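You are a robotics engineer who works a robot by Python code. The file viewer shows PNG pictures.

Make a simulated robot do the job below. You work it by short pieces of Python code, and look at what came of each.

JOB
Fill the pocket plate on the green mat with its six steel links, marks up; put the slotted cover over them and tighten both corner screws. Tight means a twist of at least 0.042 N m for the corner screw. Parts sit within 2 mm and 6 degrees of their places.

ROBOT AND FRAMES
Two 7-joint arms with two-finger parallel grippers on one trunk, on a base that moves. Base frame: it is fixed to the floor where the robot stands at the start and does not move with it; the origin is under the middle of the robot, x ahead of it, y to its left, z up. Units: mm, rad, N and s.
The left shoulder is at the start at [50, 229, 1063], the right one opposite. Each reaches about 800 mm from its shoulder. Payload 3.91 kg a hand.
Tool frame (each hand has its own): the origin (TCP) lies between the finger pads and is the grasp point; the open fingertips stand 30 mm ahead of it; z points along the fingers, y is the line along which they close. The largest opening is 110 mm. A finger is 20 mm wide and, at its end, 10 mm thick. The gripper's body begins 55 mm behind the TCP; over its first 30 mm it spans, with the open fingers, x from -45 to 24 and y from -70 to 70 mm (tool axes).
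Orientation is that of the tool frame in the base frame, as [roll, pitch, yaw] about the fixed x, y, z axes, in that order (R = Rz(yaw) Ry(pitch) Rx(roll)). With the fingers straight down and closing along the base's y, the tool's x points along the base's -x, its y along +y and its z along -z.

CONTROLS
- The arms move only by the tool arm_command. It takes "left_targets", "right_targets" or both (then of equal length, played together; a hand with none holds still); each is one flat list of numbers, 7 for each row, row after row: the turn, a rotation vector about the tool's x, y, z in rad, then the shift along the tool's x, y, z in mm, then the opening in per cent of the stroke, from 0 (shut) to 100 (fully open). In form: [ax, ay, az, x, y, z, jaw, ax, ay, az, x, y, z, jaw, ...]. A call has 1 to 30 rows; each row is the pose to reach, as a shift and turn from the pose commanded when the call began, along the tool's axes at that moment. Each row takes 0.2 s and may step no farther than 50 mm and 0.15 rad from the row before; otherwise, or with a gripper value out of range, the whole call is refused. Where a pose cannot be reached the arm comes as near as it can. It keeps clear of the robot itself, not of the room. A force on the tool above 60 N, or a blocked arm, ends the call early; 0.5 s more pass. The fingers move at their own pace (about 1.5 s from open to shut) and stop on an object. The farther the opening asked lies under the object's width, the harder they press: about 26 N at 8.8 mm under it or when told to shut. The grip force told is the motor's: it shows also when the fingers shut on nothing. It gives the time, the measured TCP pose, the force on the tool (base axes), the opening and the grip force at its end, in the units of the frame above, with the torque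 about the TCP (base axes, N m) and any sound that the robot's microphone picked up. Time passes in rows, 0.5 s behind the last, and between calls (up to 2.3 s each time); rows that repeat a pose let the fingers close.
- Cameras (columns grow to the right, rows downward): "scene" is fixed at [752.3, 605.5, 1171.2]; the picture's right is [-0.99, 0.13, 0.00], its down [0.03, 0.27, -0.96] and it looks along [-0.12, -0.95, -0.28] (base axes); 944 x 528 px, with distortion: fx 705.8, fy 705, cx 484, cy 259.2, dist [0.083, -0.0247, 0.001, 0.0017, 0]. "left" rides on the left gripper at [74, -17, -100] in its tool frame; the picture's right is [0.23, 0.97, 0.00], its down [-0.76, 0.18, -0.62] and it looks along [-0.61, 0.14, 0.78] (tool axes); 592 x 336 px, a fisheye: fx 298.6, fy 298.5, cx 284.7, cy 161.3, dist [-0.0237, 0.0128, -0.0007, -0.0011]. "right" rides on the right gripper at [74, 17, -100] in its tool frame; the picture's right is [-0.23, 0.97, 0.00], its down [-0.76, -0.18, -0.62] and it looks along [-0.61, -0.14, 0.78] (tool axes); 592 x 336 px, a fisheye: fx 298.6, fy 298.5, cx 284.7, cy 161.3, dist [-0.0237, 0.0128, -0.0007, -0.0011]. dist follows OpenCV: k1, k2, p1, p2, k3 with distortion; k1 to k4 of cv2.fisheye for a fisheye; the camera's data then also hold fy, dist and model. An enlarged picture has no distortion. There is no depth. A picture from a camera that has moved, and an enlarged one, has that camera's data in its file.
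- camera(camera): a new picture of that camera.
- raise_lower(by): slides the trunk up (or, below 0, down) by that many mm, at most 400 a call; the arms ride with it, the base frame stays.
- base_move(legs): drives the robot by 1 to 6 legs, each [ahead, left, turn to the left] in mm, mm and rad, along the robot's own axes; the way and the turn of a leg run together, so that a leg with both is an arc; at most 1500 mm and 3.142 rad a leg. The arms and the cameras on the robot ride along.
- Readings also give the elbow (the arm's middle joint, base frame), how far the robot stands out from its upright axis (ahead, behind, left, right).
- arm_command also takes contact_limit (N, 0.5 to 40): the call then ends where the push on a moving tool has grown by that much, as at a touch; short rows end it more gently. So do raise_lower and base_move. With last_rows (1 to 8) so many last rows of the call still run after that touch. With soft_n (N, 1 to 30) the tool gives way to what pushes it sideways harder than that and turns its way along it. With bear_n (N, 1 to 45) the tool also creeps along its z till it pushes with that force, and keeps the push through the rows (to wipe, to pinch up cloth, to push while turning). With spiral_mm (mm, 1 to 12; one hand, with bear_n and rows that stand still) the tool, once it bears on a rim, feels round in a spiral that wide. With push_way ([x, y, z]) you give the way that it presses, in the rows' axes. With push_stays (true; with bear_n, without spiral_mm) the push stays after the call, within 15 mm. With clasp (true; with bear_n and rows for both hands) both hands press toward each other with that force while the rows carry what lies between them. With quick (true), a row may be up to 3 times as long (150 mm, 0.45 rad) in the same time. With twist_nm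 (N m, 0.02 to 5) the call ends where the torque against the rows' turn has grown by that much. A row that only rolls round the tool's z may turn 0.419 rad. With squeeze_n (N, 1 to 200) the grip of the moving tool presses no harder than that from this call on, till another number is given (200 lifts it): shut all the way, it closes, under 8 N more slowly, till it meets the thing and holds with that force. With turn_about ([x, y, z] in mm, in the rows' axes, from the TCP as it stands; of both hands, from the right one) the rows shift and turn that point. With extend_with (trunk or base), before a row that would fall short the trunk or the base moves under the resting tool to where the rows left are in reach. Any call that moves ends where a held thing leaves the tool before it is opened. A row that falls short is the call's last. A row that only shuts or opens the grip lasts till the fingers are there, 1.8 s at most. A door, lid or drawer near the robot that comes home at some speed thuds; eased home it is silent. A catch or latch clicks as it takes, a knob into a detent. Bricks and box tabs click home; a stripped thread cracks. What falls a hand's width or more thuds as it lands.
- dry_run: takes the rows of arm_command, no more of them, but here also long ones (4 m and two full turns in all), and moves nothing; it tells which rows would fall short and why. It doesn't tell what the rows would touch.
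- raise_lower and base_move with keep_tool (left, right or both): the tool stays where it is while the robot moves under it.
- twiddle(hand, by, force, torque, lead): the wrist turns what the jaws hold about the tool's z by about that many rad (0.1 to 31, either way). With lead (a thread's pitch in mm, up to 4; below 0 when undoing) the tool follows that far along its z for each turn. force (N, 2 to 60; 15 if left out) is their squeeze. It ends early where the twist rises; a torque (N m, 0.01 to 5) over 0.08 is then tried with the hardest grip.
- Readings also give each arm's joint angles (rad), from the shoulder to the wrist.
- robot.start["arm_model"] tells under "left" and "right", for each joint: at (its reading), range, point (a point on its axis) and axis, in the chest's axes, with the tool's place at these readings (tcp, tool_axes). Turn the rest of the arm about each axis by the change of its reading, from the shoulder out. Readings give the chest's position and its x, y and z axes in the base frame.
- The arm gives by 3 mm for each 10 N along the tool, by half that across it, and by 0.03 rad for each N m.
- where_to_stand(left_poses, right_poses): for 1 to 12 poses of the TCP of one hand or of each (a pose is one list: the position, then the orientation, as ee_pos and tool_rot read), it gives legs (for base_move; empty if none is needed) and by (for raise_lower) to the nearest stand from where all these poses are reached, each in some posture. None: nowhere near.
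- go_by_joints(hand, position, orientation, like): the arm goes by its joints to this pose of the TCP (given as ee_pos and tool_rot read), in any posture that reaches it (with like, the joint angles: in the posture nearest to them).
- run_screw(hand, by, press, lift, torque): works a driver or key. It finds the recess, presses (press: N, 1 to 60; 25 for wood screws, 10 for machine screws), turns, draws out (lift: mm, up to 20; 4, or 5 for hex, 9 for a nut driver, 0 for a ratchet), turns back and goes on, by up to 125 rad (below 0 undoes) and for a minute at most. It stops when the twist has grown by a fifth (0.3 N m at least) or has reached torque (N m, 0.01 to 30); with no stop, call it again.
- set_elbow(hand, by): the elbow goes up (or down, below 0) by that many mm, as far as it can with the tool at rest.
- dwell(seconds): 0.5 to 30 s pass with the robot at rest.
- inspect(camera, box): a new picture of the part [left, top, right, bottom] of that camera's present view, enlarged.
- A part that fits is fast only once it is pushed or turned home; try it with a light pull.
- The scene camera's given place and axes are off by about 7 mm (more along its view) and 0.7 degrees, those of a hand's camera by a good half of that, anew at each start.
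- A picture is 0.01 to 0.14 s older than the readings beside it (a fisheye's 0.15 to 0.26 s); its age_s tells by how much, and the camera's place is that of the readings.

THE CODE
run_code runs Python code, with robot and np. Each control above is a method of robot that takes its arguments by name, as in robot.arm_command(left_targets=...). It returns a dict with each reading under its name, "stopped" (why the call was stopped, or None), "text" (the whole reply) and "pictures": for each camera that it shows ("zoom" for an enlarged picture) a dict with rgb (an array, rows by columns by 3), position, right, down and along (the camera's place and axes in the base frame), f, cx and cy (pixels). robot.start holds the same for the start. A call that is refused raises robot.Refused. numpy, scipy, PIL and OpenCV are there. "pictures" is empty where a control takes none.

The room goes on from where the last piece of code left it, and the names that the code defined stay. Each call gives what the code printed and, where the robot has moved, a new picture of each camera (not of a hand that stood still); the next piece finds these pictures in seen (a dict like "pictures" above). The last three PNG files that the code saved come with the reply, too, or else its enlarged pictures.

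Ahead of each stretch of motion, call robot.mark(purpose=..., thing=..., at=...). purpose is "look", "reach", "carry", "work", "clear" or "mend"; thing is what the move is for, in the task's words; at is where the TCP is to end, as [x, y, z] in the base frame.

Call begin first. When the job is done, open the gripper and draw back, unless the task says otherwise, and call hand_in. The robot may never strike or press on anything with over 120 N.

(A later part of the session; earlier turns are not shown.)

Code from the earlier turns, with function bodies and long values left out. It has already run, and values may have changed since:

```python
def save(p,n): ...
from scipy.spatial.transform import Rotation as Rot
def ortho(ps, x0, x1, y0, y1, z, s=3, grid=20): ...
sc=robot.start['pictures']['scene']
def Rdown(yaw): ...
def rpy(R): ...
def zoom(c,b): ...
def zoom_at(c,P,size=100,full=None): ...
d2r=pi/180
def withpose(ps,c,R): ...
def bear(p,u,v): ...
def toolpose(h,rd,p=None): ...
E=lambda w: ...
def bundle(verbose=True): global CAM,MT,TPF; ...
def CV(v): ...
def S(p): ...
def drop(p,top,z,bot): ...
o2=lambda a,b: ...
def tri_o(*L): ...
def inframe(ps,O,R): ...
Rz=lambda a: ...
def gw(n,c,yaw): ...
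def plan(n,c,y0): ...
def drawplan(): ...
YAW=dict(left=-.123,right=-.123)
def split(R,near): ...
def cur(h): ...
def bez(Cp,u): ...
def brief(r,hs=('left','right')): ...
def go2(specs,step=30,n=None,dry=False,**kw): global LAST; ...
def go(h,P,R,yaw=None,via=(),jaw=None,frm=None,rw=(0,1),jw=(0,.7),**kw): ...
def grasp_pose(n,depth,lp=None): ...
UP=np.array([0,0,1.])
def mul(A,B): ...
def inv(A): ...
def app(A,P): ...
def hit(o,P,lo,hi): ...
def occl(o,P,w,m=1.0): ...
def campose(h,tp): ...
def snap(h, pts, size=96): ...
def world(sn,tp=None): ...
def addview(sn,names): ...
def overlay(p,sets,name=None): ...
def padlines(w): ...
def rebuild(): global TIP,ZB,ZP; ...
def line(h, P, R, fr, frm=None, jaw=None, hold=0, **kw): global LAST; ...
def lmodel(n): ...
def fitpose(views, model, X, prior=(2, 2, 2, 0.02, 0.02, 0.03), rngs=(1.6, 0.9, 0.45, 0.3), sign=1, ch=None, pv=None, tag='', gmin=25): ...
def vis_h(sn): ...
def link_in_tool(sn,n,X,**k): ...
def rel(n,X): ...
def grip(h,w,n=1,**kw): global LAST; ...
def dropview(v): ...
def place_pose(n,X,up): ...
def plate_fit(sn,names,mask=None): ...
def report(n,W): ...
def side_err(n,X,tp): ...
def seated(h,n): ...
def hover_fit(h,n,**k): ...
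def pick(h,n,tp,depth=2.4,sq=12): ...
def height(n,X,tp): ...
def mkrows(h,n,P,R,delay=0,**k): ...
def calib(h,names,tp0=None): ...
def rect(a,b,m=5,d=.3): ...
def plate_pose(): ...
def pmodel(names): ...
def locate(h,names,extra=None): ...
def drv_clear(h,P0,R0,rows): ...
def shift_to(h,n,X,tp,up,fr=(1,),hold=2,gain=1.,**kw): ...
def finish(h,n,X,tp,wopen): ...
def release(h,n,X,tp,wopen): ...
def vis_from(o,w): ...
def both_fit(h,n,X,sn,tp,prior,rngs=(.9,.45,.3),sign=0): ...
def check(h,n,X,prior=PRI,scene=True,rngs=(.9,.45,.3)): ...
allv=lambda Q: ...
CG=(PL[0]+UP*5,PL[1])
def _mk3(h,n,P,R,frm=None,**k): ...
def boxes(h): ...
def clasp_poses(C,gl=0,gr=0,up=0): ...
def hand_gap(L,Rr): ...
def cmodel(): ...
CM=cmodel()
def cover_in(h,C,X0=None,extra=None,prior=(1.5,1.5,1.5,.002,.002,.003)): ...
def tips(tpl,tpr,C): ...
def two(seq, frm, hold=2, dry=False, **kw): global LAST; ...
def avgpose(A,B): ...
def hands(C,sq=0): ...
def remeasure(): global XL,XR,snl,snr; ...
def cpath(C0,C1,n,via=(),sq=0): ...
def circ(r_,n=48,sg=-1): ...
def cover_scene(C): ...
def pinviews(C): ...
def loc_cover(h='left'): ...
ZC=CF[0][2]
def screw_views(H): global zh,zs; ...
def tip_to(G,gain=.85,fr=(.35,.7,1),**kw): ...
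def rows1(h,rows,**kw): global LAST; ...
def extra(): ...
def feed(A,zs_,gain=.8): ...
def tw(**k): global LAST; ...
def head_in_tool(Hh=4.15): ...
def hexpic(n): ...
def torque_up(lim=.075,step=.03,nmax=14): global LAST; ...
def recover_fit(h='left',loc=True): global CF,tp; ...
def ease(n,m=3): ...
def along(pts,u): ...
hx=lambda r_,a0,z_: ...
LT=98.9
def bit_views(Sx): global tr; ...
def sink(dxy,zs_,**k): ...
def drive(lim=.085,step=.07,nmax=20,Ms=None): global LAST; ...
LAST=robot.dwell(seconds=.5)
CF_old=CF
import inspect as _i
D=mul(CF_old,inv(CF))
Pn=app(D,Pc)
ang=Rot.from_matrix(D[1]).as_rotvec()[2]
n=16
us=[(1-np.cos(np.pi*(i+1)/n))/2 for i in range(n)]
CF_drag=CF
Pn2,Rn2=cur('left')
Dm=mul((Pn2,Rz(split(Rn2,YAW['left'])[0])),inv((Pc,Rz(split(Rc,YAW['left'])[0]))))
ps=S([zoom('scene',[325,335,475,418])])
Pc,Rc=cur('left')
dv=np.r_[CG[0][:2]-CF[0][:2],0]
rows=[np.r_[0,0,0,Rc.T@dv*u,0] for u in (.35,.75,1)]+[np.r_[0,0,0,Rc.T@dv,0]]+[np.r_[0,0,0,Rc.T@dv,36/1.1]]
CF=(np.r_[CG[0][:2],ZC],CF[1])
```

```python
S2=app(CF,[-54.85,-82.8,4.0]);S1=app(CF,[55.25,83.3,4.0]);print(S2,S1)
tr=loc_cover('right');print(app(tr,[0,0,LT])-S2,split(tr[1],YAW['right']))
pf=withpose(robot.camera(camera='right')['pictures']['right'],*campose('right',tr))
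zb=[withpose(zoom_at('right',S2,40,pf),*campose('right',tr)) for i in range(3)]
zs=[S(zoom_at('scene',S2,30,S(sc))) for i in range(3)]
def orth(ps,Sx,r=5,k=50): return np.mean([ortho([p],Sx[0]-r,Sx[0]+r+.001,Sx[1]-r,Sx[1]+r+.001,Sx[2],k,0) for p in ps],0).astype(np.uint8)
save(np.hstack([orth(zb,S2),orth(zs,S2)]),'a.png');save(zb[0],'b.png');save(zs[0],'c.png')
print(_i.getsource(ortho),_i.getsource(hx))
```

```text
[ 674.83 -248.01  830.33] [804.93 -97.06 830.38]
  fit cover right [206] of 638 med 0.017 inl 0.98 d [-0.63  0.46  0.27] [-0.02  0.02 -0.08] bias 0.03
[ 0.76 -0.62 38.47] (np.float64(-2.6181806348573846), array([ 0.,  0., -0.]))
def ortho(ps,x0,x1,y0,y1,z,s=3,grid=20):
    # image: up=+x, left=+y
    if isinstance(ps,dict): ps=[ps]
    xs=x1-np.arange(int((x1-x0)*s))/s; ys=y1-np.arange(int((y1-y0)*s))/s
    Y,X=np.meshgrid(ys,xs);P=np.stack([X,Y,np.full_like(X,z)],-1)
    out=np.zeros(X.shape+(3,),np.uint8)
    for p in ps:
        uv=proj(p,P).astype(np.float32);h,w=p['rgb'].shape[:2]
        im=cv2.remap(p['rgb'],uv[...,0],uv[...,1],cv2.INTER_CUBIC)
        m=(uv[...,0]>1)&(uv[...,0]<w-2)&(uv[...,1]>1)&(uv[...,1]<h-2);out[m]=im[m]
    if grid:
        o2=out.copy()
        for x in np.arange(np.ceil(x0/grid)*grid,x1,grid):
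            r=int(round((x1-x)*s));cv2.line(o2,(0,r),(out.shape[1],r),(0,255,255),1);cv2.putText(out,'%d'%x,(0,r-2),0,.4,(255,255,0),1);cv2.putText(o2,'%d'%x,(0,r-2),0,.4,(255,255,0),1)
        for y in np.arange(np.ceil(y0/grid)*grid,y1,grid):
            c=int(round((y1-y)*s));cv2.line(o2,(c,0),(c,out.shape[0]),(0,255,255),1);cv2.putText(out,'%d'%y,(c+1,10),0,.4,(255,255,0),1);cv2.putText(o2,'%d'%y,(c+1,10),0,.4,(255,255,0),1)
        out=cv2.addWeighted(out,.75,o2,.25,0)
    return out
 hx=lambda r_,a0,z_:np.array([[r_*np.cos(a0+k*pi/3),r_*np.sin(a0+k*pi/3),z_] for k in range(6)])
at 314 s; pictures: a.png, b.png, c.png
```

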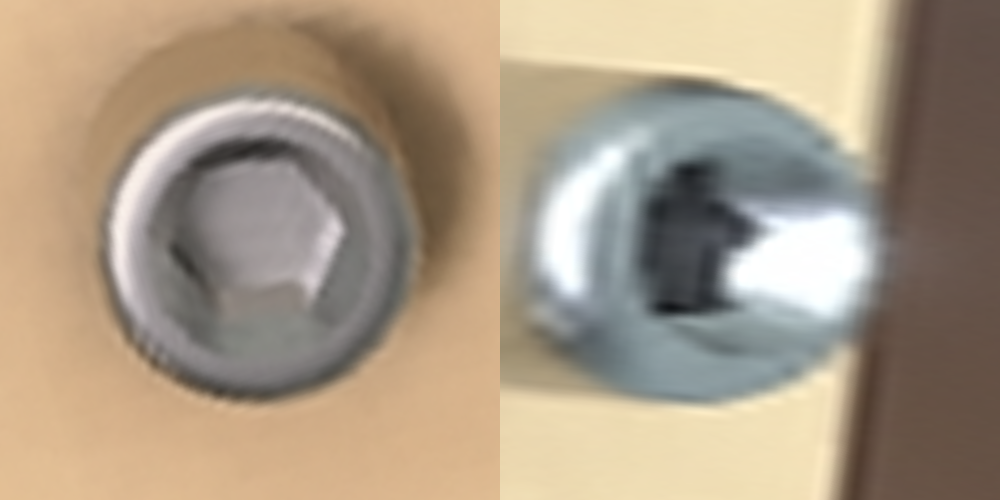

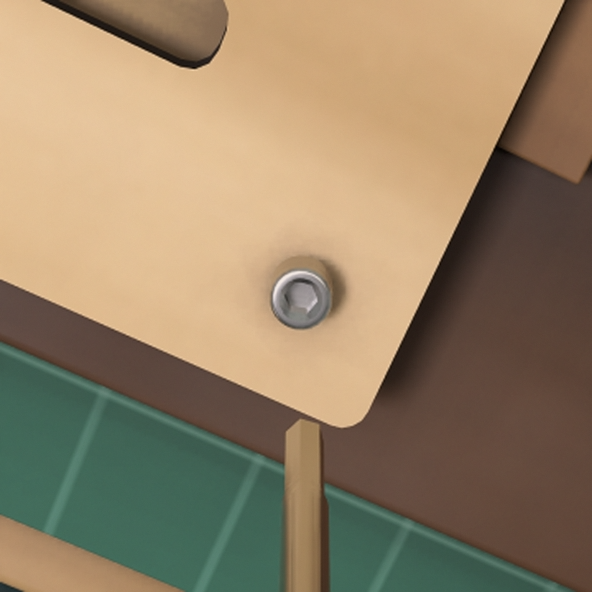

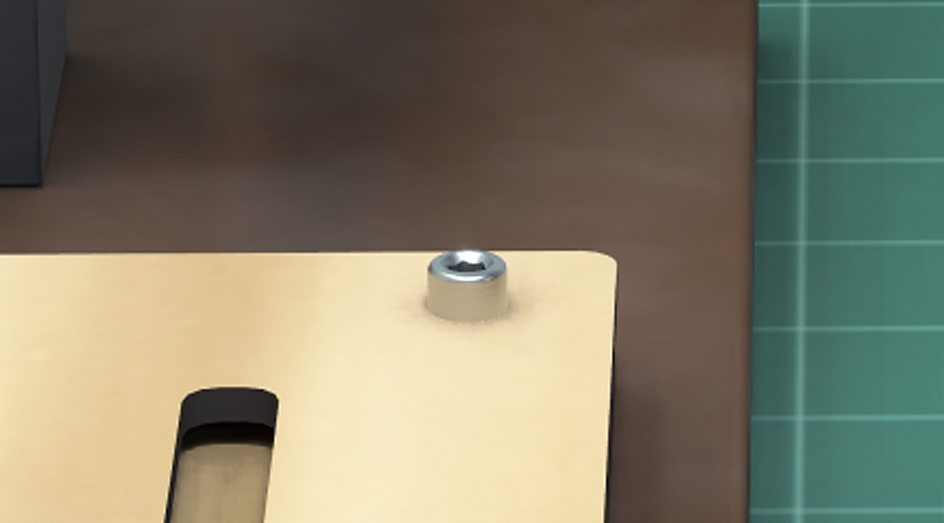

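```python
y2=-142*d2r
spec={'left':dict(P=np.array([880,150,960.]),R=Rdown(15*d2r),yaw=15*d2r,via=[np.array([854,-98,930.]),np.array([854,-98,960.])]),
      'right':dict(P=S2+UP*(LT+6),R=Rdown(y2),yaw=y2,frm=tr)}
go2(spec,dry=True)
robot.mark(purpose='mend',thing='corner screw',at=[float(x) for x in S2+UP*(LT+6)])
go2(spec)
```

```text
16 [(np.float64(29.314141443416446), np.float64(0.03521550030155215)), (np.float64(2.954804086295339), np.float64(0.012722623362286606))] every row is in reach
t 317.3 stopped: None chest z 1182.3
  left [879.9, 149.5, 960.6] yaw 14.99 tilt [0.51 0.02] F [0.1, -0.5, 0.2] M [0.01, -0.01, -0.01] w 36.5 0.1 q [1.772, 1.037, -1.934, 1.719, -1.503, 1.374, -2.1] el [656.7, 341.5, 1210.6]
  right [675.8, -247.1, 934.6] yaw -142.13 tilt [-0.13  0.11] F [0.2, 1.0, 0.1] M [0.0, 0.02, 0.02] w 19.6 25.8 q [1.26, 0.625, -1.473, 2.241, -1.82, 1.662, 0.808] el [625.4, -542.2, 1102.5]
at 317 s; pictures: scene, right, left
```

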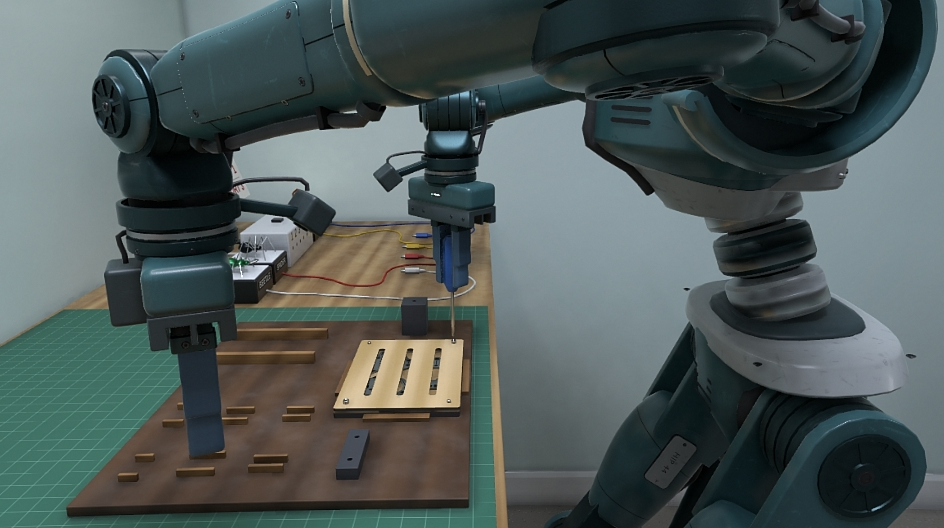

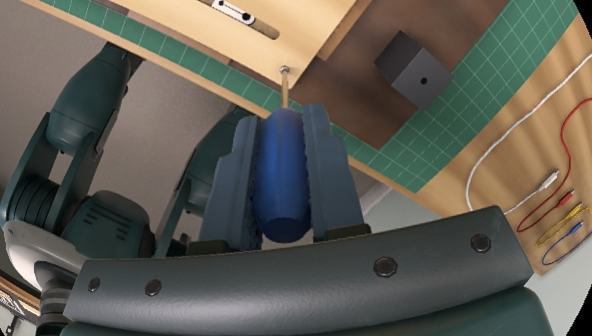

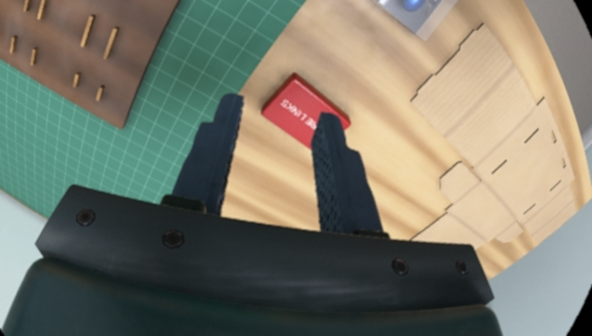

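```python
recover_fit('right',loc=False)
S2=app(CF,[-54.85,-82.8,4.0]);S1=app(CF,[55.25,83.3,4.0])
bit_views(S2)
```

```text
fit cover [576] of 638 med 0.027 inl 0.96 d [-0.    0.02  0.01] [ 0.02 -0.    0.  ] bias 0.03
  fit cover [572] of 638 med 0.024 inl 0.99 d [ 0.   -0.01  0.01] [ 0.02 -0.   -0.  ] bias 0.03
cover vs first plate place [-1.39 -0.46  0.55] [ 0.02 -0.    0.1 ] at screws [-1.54 -0.36 -1.24 -0.56]
  fit cover right [163] of 638 med 0.015 inl 0.99 d [-0.36  0.1  -0.17] [-0.04  0.02 -0.05] bias 0.02
tip - head [0.93 0.11 5.76] yaw -142.13103149968205
at 317 s; pictures: c.png, a.png, b.png
```

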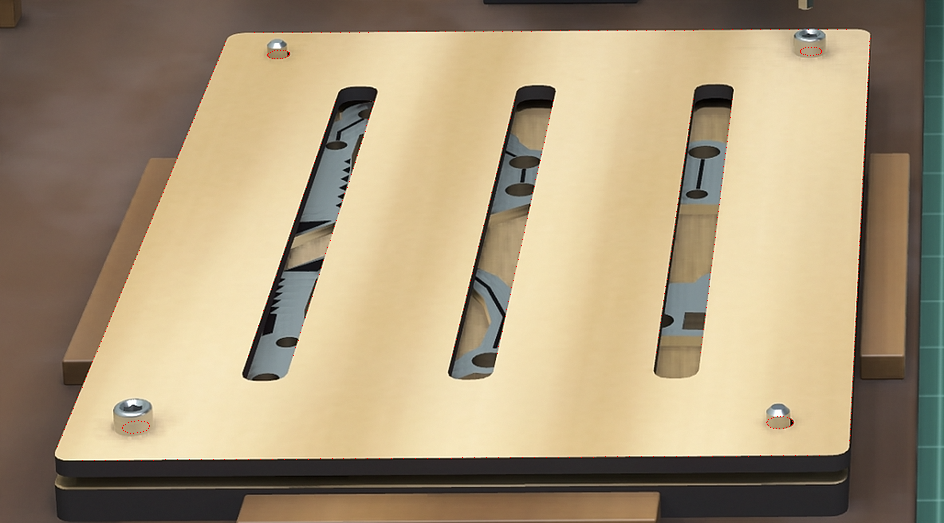

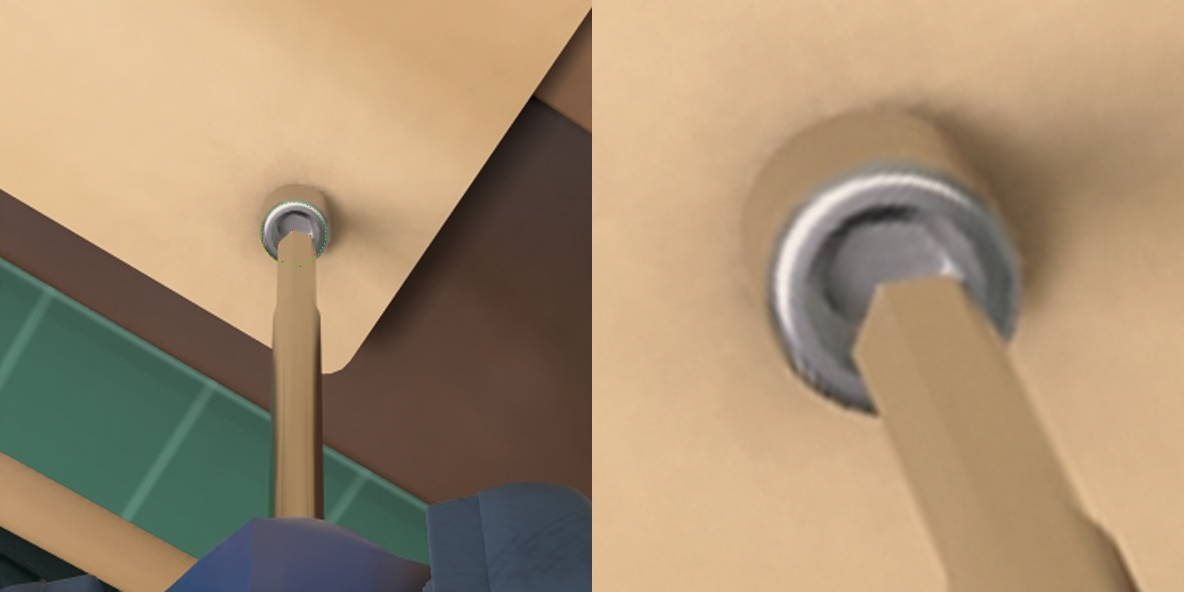

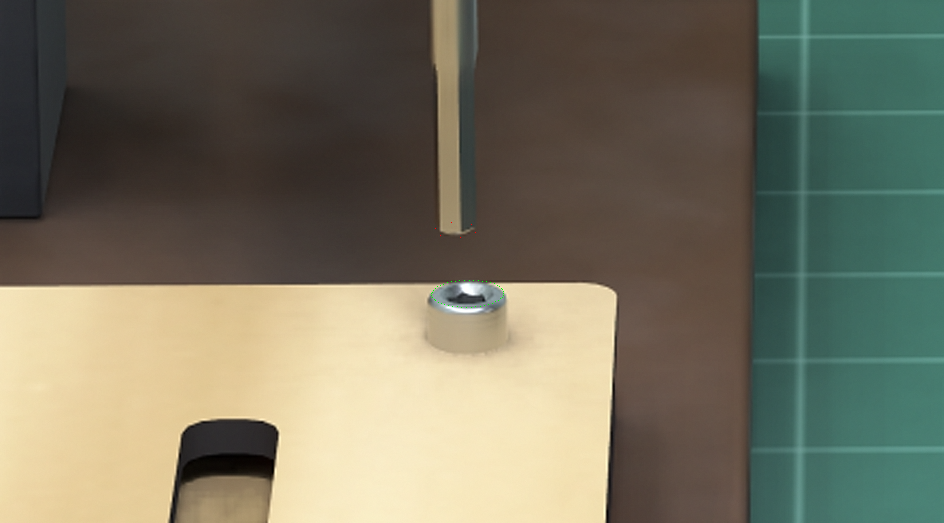

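```python
robot.mark(purpose='work',thing='corner screw',at=[float(x) for x in S2+UP*(LT-2.3)])
sink((-.8,-.15),[1.5,3.2,4.8,6,7.1,8.1,8.1,8.1],contact_limit=4)
bit_views(S2)
```

```text
t 319.3 stopped: None chest z 1182.3
  right [673.1, -247.2, 927.0] yaw -142.13 tilt [-0.15 -0.05] F [0.8, 0.5, -0.4] M [-0.01, -0.03, 0.0] w 19.6 26.4 q [1.244, 0.627, -1.489, 2.241, -1.848, 1.649, 0.808] el [623.6, -542.6, 1095.6]
['left_mean force: [-0.06, 0.06, -0.29]', "right joints allow a turn about the tool's z of: [2.269, -3.84]"]
  fit cover right [162] of 638 med 0.015 inl 0.98 d [-1.15  0.27  0.05] [ 0.03 -0.01  0.01] bias 0.02
tip - head [-0.21 -0.13 -2.28] yaw -142.0973168937663
at 319 s; pictures: scene, right, a.png, b.png
```

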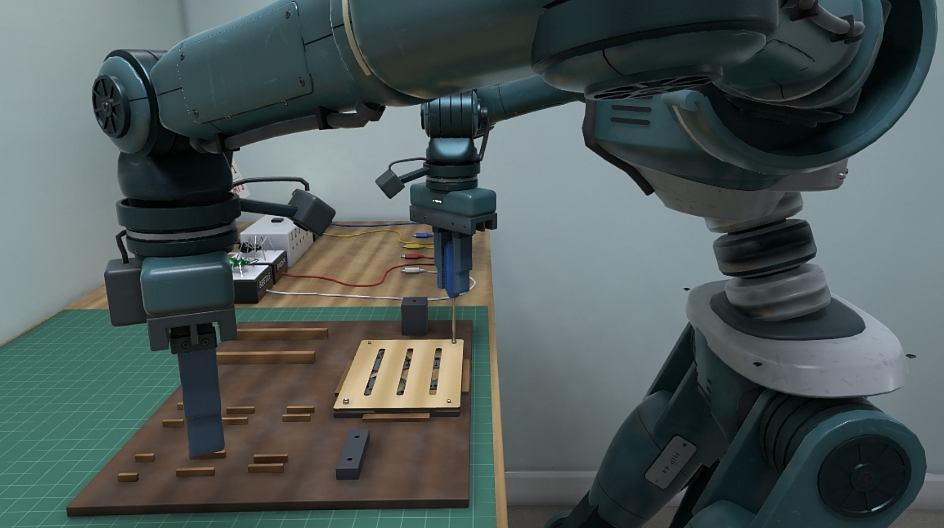

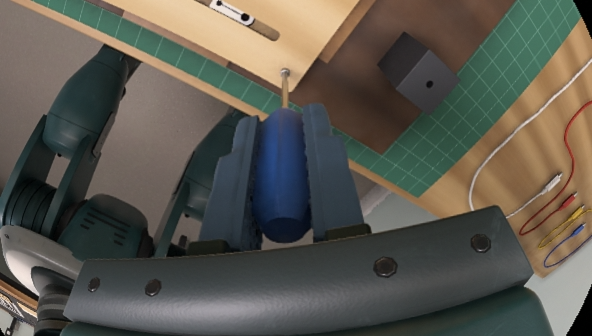

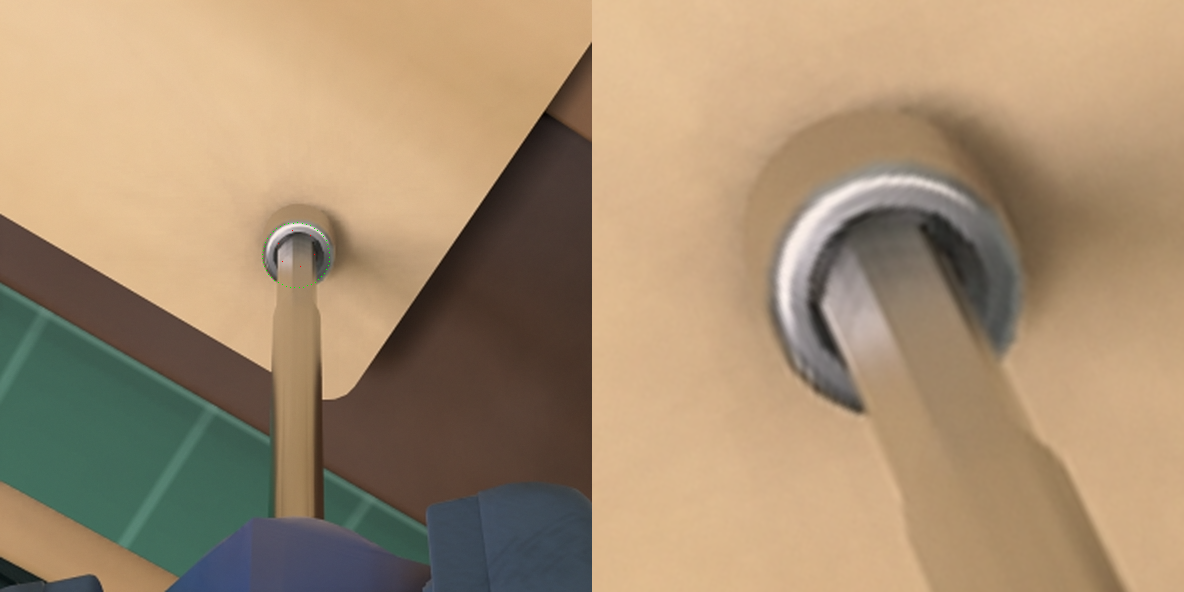

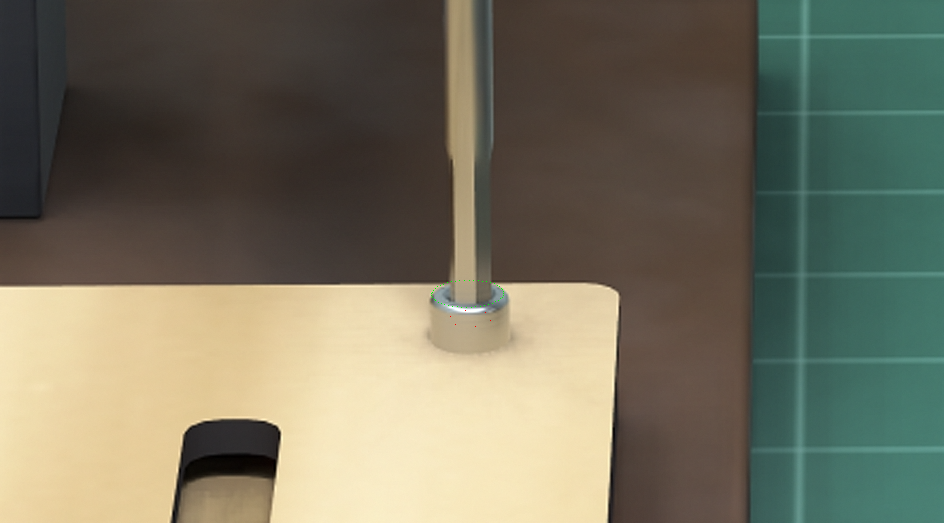

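```python
print(list(robot.camera(camera='right').keys()))
q0=LAST['right_joint angles'][6]
Ms=drive(lim=.085,step=.06,nmax=10)
print(Ms,YAW['right']/d2r)
bit_views(S2)
```

```text
['stopped', 'text', 'taken', 'pictures']
319.8 [0.0, 0.01, 0.02] [0.2, 0.6, 0.4] 0.859 19.6 None []
320.3 [0.0, -0.01, 0.01] [0.2, 0.6, -0.3] 0.918 19.6 None []
320.8 [0.02, 0.01, -0.01] [0.1, 0.0, -0.2] 0.977 19.6 None []
321.3 [0.02, -0.03, 0.06] [-0.9, -1.0, 0.7] 1.033 19.6 None []
321.7 [0.02, 0.0, 0.1] [1.0, 0.1, 0.3] 1.089 19.6 None []
322.1 [-0.06, 0.01, 0.13] [-0.2, -0.5, -0.8] 1.121 19.6 None []
[0.02, 0.01, -0.01, 0.06, 0.1, 0.13] -161.07949457785642
  fit cover right [260] of 638 med 0.021 inl 0.98 d [ 1.54 -1.13  0.26] [-0.18 -0.04 -1.85] bias 0.03
tip - head [-0.29 -0.13 -2.87] yaw -158.83332024188584
at 322 s; pictures: scene, right, a.png, b.png
```

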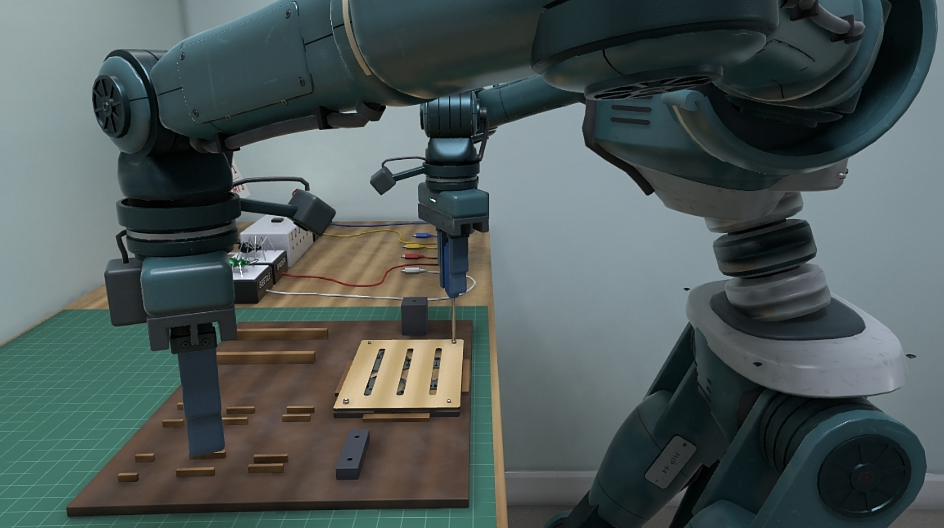

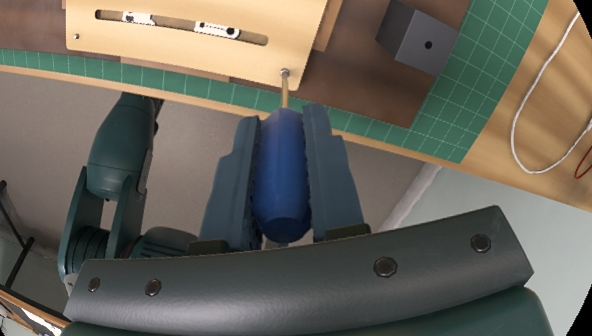

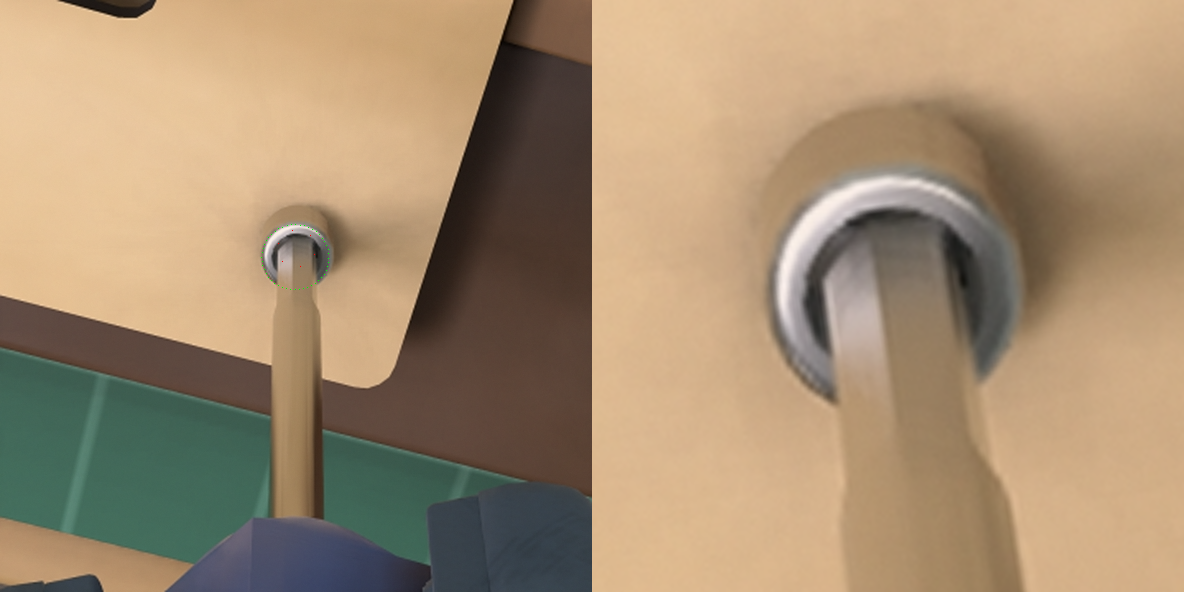

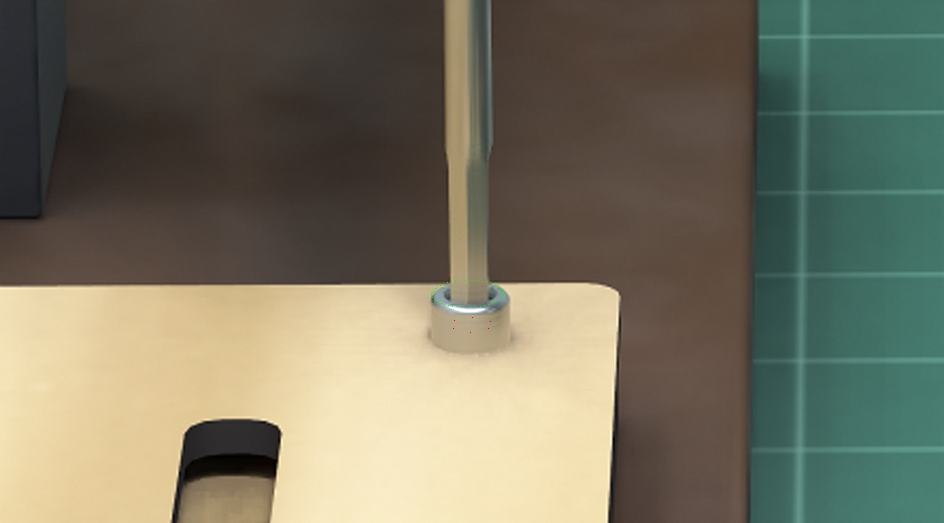

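```python
def unwind(steps,stop=.02):
    global LAST
    for st in steps:
        LAST=robot.arm_command(right_targets=[0,0,-st,0,0,0,0]);YAW['right']+=st
        print(LAST['time_s'],LAST['right_ft_torque'],LAST['right_contact_force'],LAST['right_joint angles'][6],LAST['right_grip_width'])
        if LAST['right_ft_torque'][2]<stop:break
robot.mark(purpose='clear',thing='corner screw',at=[float(x) for x in S2+UP*(LT+4)])
unwind([.07,.05,.04,.04])
```

```text
322.8 [-0.01, 0.02, 0.02] [-0.5, -0.2, 0.6] 1.058 19.6
323.3 [0.0, 0.03, 0.03] [0.4, 0.2, 0.2] 1.012 19.6
323.8 [0.0, 0.0, -0.02] [0.5, -0.4, -0.1] 0.974 19.6
at 324 s; pictures: scene, right
```

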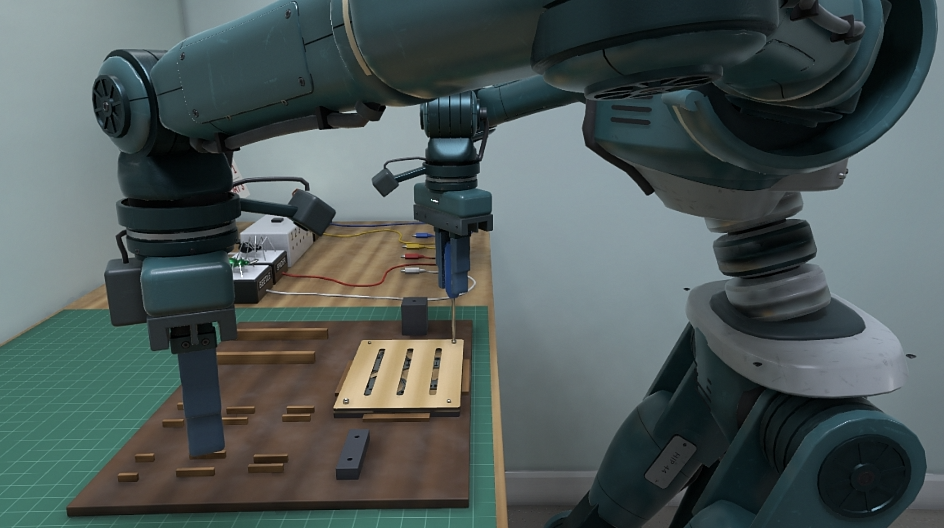

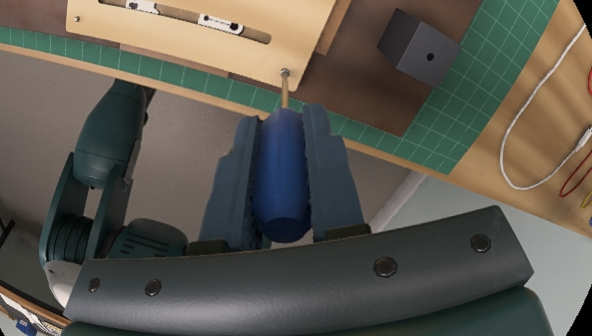

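```python
tr=loc_cover('right')
sink((0,0),[-1,-2.2,-3.6,-5,-5,-5],contact_limit=2.2)
print(LAST.get('right_mean force'))
bit_views(S2)
```

```text
fit cover right [239] of 638 med 0.024 inl 0.98 d [-3.87  2.   -0.8 ] [0.15 0.06 1.61] bias 0.02
t 325.2 stopped: None chest z 1182.3
  right [674.8, -247.1, 932.6] yaw -152.04 tilt [-0.16 -0.02] F [0.0, 0.6, -0.4] M [0.01, -0.01, -0.04] w 19.6 25.8 q [1.234, 0.627, -1.459, 2.244, -1.84, 1.67, 0.977] el [624.1, -545.5, 1097.4]
['left_mean force: [-0.38, 0.05, 0.21]', "right joints allow a turn about the tool's z of: [2.094, -4.014]"]
[0.27, 0.23, 0.04]
  fit cover right [225] of 638 med 0.013 inl 0.99 d [-0.16  0.3   0.44] [-0.05  0.04 -0.05] bias 0.02
tip - head [-0.22 -0.29  2.68] yaw -151.93520688362275
at 325 s; pictures: scene, right, a.png, b.png
```

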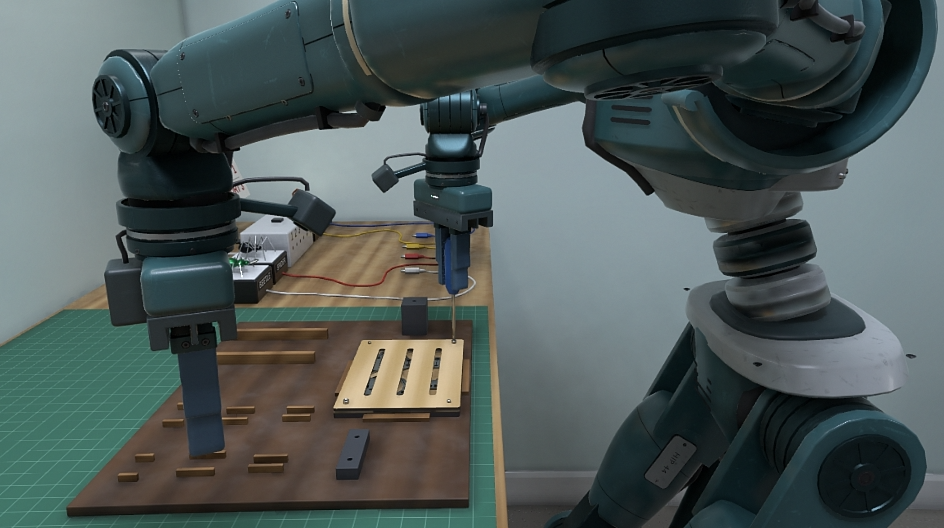

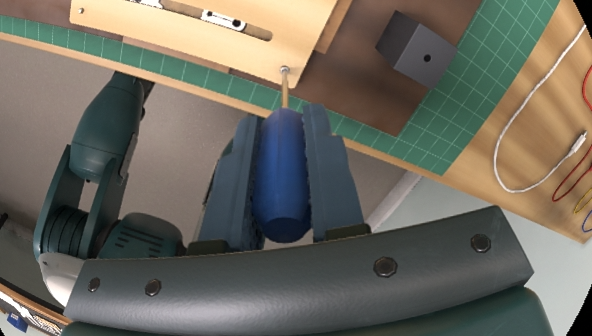

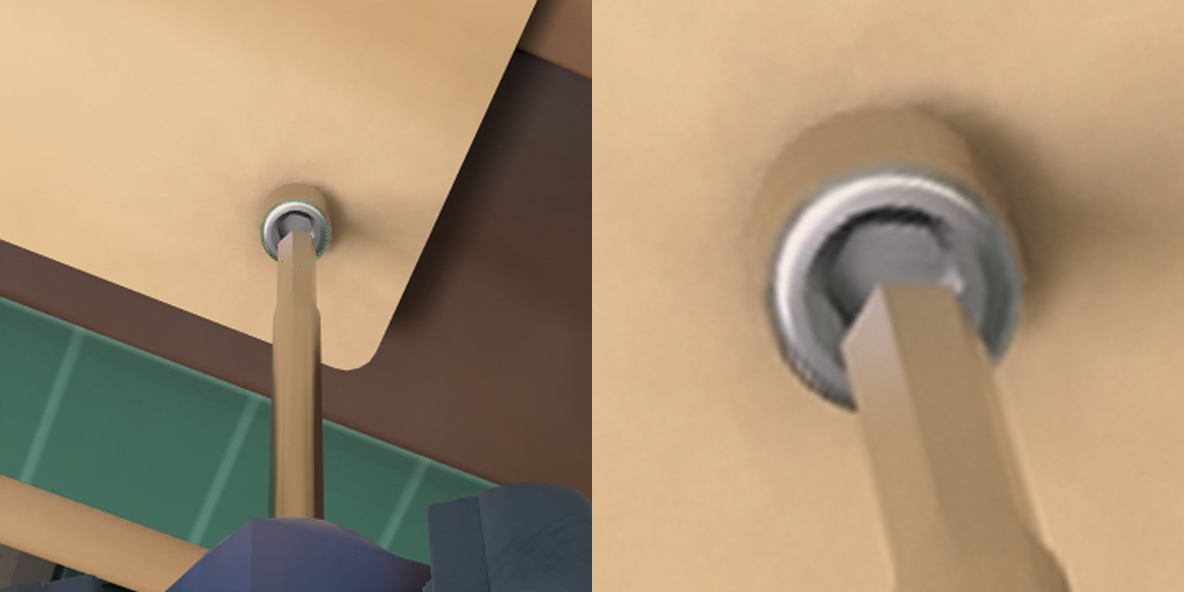

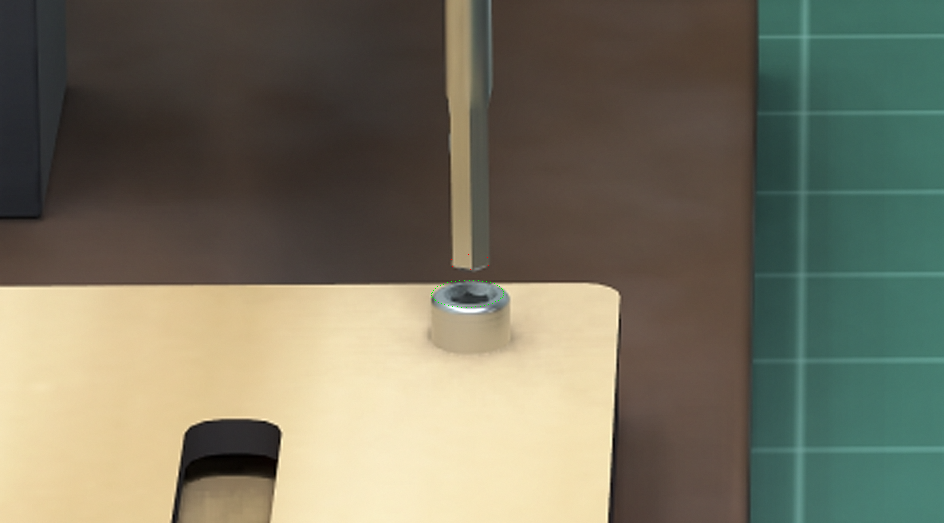

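```python
recover_fit('right',loc=False)
S1=app(CF,[55.25,83.3,4.0]);tr=loc_cover('right')
y1=-147.3*d2r
P=S1+UP*(LT+6)
print('gap',hand_gap(cur('left'),(P,Rdown(y1))))
kw=dict(yaw=y1,via=[tr[0]+UP*30,P+UP*25],frm=tr,step=24)
go('right',P,Rdown(y1),dry=True,**kw)
robot.mark(purpose='carry',thing='driver to the corner screw',at=[float(x) for x in P])
go('right',P,Rdown(y1),**kw)
```

```text
fit cover [581] of 638 med 0.028 inl 0.95 d [-0.14 -0.03  0.01] [ 0.02 -0.   -0.07] bias 0.03
  fit cover [573] of 638 med 0.022 inl 0.99 d [-0.   -0.02  0.01] [ 0.02 -0.   -0.  ] bias 0.03
cover vs first plate place [-1.54 -0.5   0.55] [ 0.02 -0.    0.03] at screws [-1.57 -0.48 -1.5  -0.53]
  fit cover right [226] of 638 med 0.009 inl 0.98 d [-0.04  0.36  0.38] [-0.03  0.04  0.02] bias 0.02
gap 117.6
14 [(np.float64(23.44614229489099), np.float64(0.009134375898500096))] every row is in reach
t 328.1 stopped: None chest z 1182.3
  right [805.1, -96.7, 934.7] yaw -147.11 tilt [-0.   -0.27] F [0.3, -0.8, -0.4] M [0.03, -0.01, 0.01] w 19.6 25.7 q [1.33, 0.038, -1.468, 1.459, -1.826, 1.634, 0.702] el [696.0, -379.0, 1109.4]
at 328 s; pictures: scene, right, c.png
```

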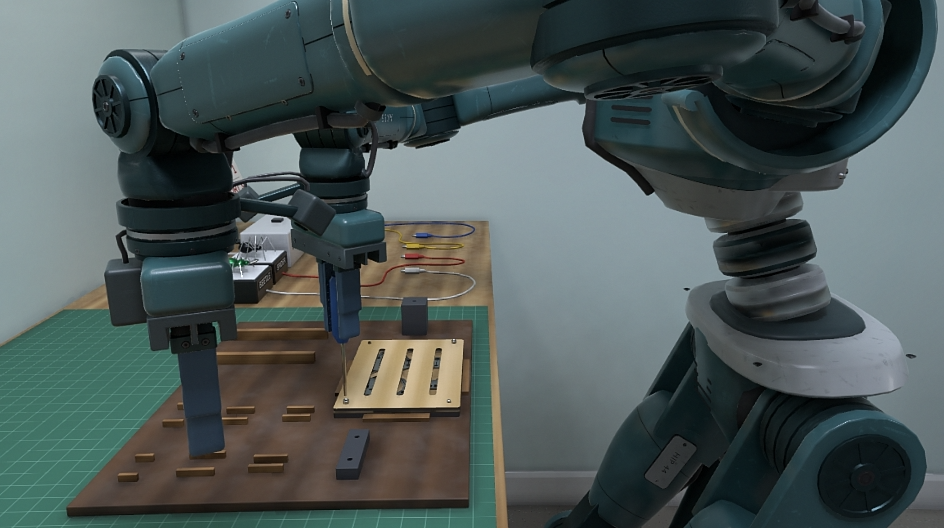

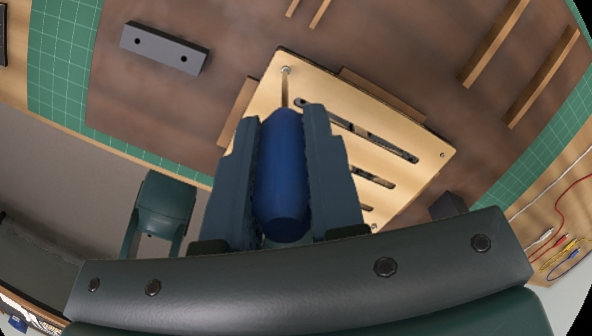

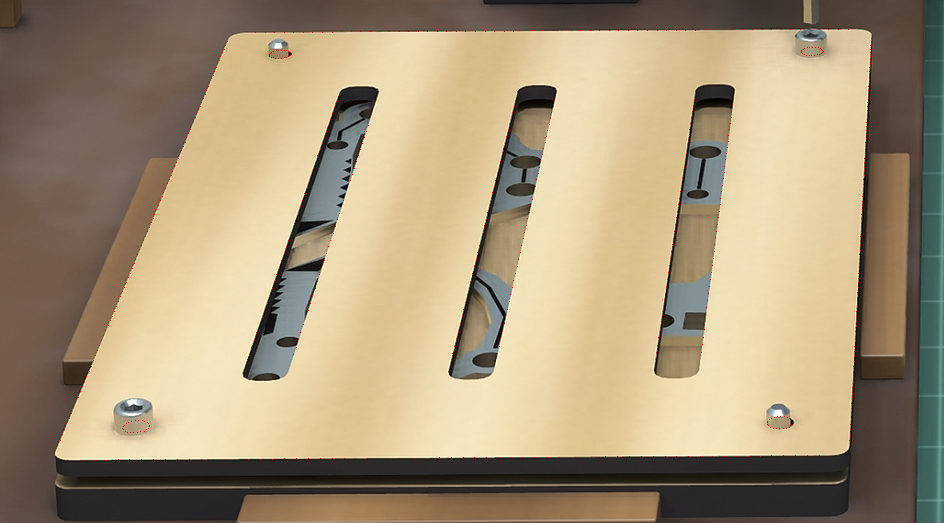

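```python
bit_views(S1)
```

```text
fit cover right [250] of 638 med 0.023 inl 0.98 d [-0.1  -0.15 -0.15] [-0.02  0.01  0.07] bias 0.02
tip - head [0.45 0.61 5.21] yaw -147.18795279870193
at 328 s; pictures: a.png, b.png
```

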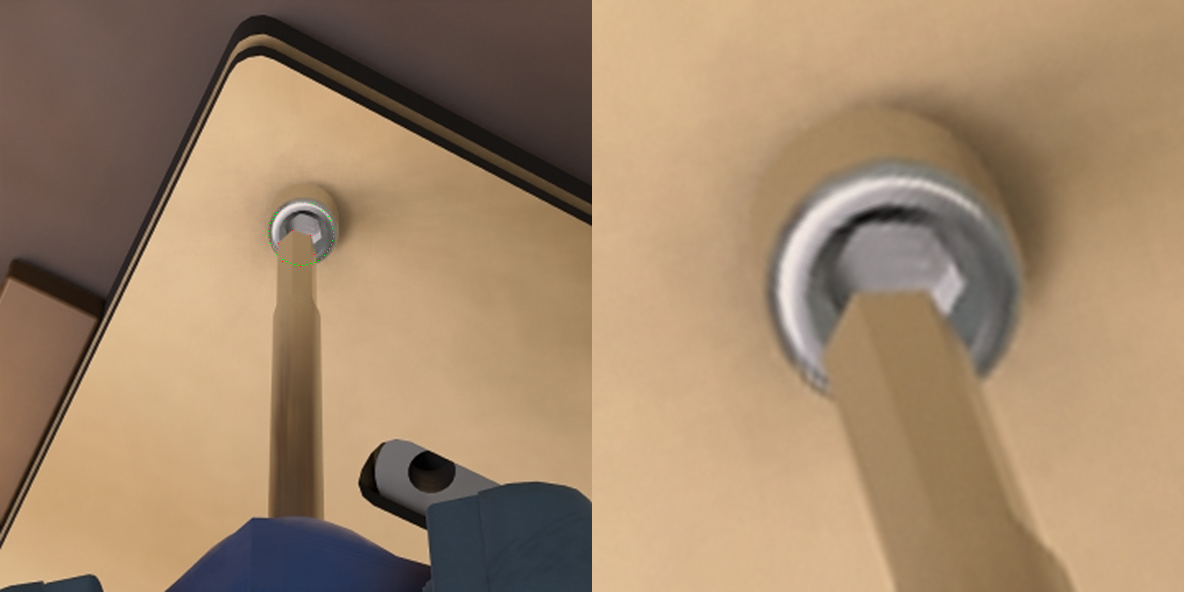

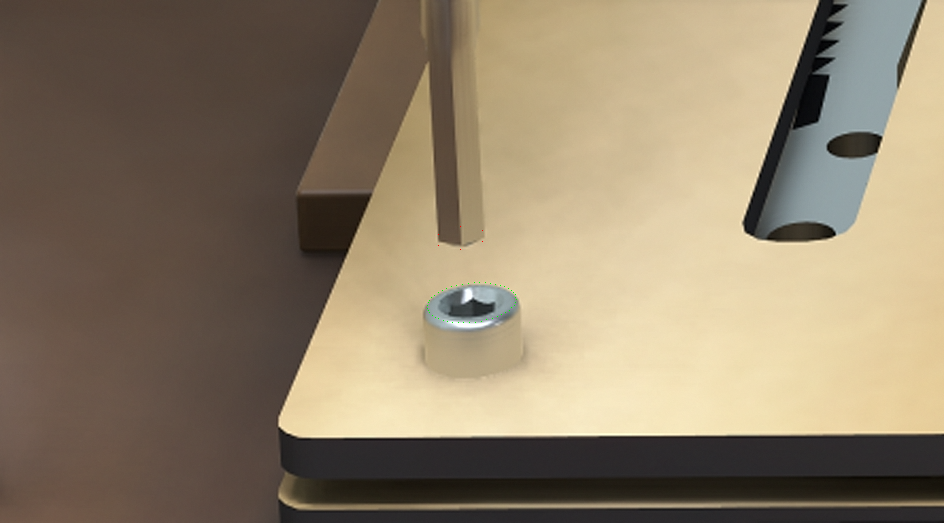

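```python
robot.mark(purpose='work',thing='corner screw',at=[float(x) for x in S1+UP*(LT-2.3)])
sink((-.3,-.6),[1.4,2.9,4.3,5.5,6.6,7.5,7.5,7.5],contact_limit=4)
print(LAST.get('right_mean force'))
bit_views(S1)
```

```text
t 329.9 stopped: None chest z 1182.3
  right [803.1, -96.4, 925.8] yaw -147.17 tilt [-0.1  -0.34] F [-0.4, -0.1, 0.1] M [-0.04, 0.0, -0.02] w 19.6 26.2 q [1.319, 0.04, -1.477, 1.456, -1.834, 1.623, 0.702] el [694.8, -376.1, 1106.1]
['left_mean force: [0.16, 0.26, -0.64]', "right joints allow a turn about the tool's z of: [2.443, -3.665]"]
[0.39, -0.62, -0.1]
  fit cover right [241] of 638 med 0.004 inl 0.99 d [-1.46 -0.04 -0.91] [-0.01  0.01  0.04] bias 0.02
tip - head [-0.11 -0.08 -1.77] yaw -147.20494991912688
at 330 s; pictures: scene, right, a.png, b.png
```

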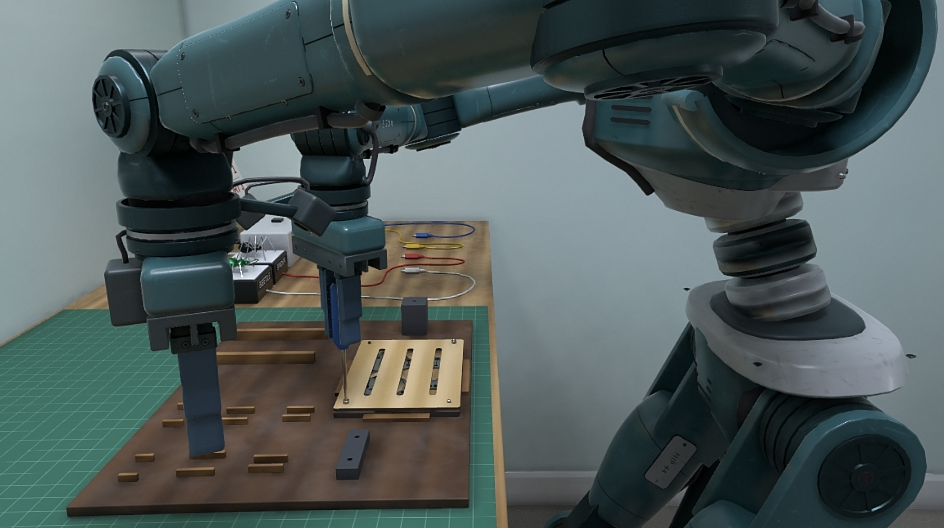

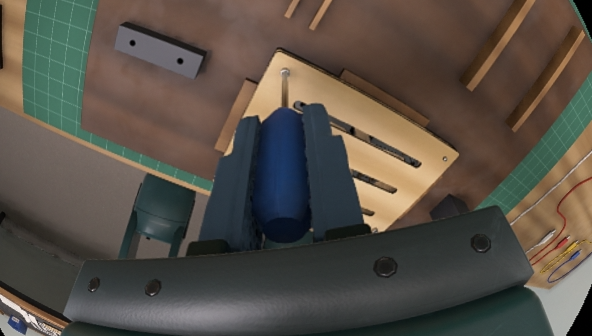

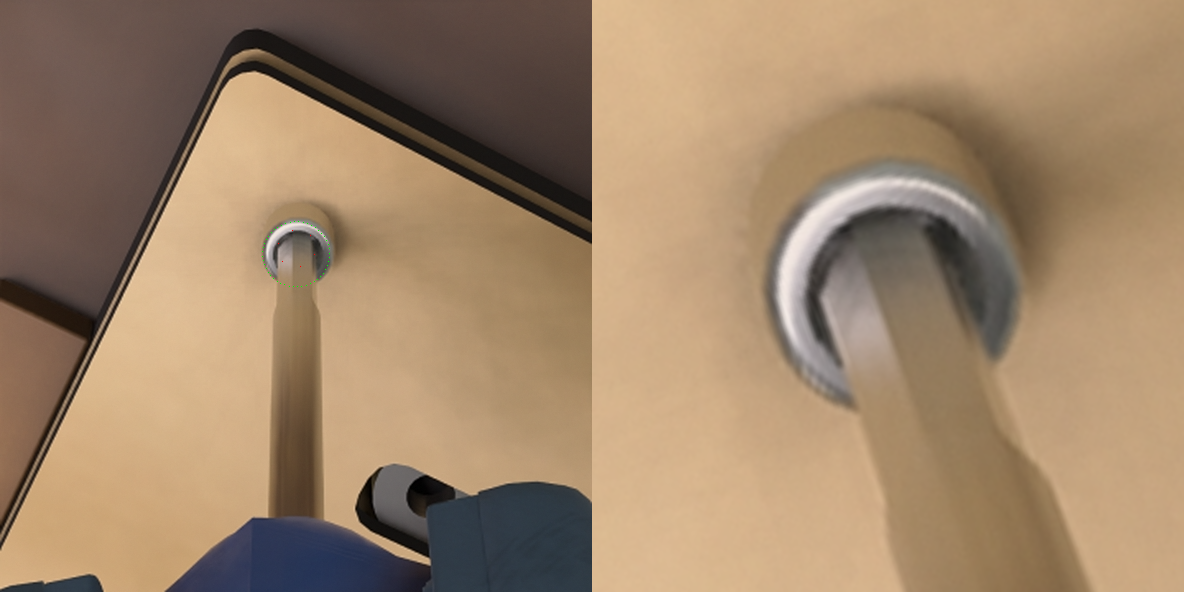

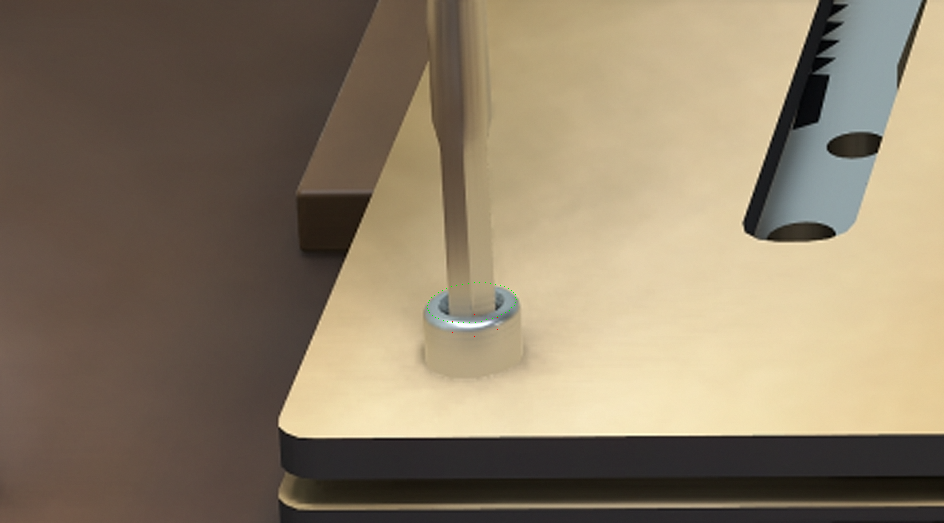

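```python
rows1('right',[np.r_[0,0,.12,0,0,.4,0]])
Ms1=drive(lim=.085,step=.075,nmax=14)
print(Ms1,YAW['right']/d2r)
bit_views(S1)
```

```text
t 330.6 stopped: None chest z 1182.3
  right [802.6, -96.2, 925.7] yaw -154.05 tilt [-0.16 -0.14] F [0.5, -0.2, -1.1] M [0.02, -0.04, 0.01] w 19.6 26.3 q [1.312, 0.038, -1.47, 1.457, -1.841, 1.63, 0.822] el [698.0, -375.8, 1103.6]
["right joints allow a turn about the tool's z of: [2.269, -3.84]"]
331.2 [0.01, -0.08, 0.01] [-0.1, -0.8, -0.5] 0.89 19.6 None []
331.7 [-0.05, 0.03, 0.13] [0.2, -0.4, 0.3] 0.96 19.6 None []
332.1 [-0.05, 0.08, 0.11] [-0.3, 0.0, -0.5] 0.998 19.6 None []
332.5 [-0.01, -0.01, 0.12] [-0.5, -0.4, 0.4] 1.038 19.6 None []
[0.01, 0.13, 0.11, 0.12] -167.49676227836153
  fit cover right [49] of 638 med 0.082 inl 0.53 d [-2.09  0.86 -0.52] [ 0.02 -0.01 -0.  ] bias 0.00
tip - head [-0.41 -0.65 -2.7 ] yaw -166.9821456648892
at 332 s; pictures: scene, right, a.png, b.png
```

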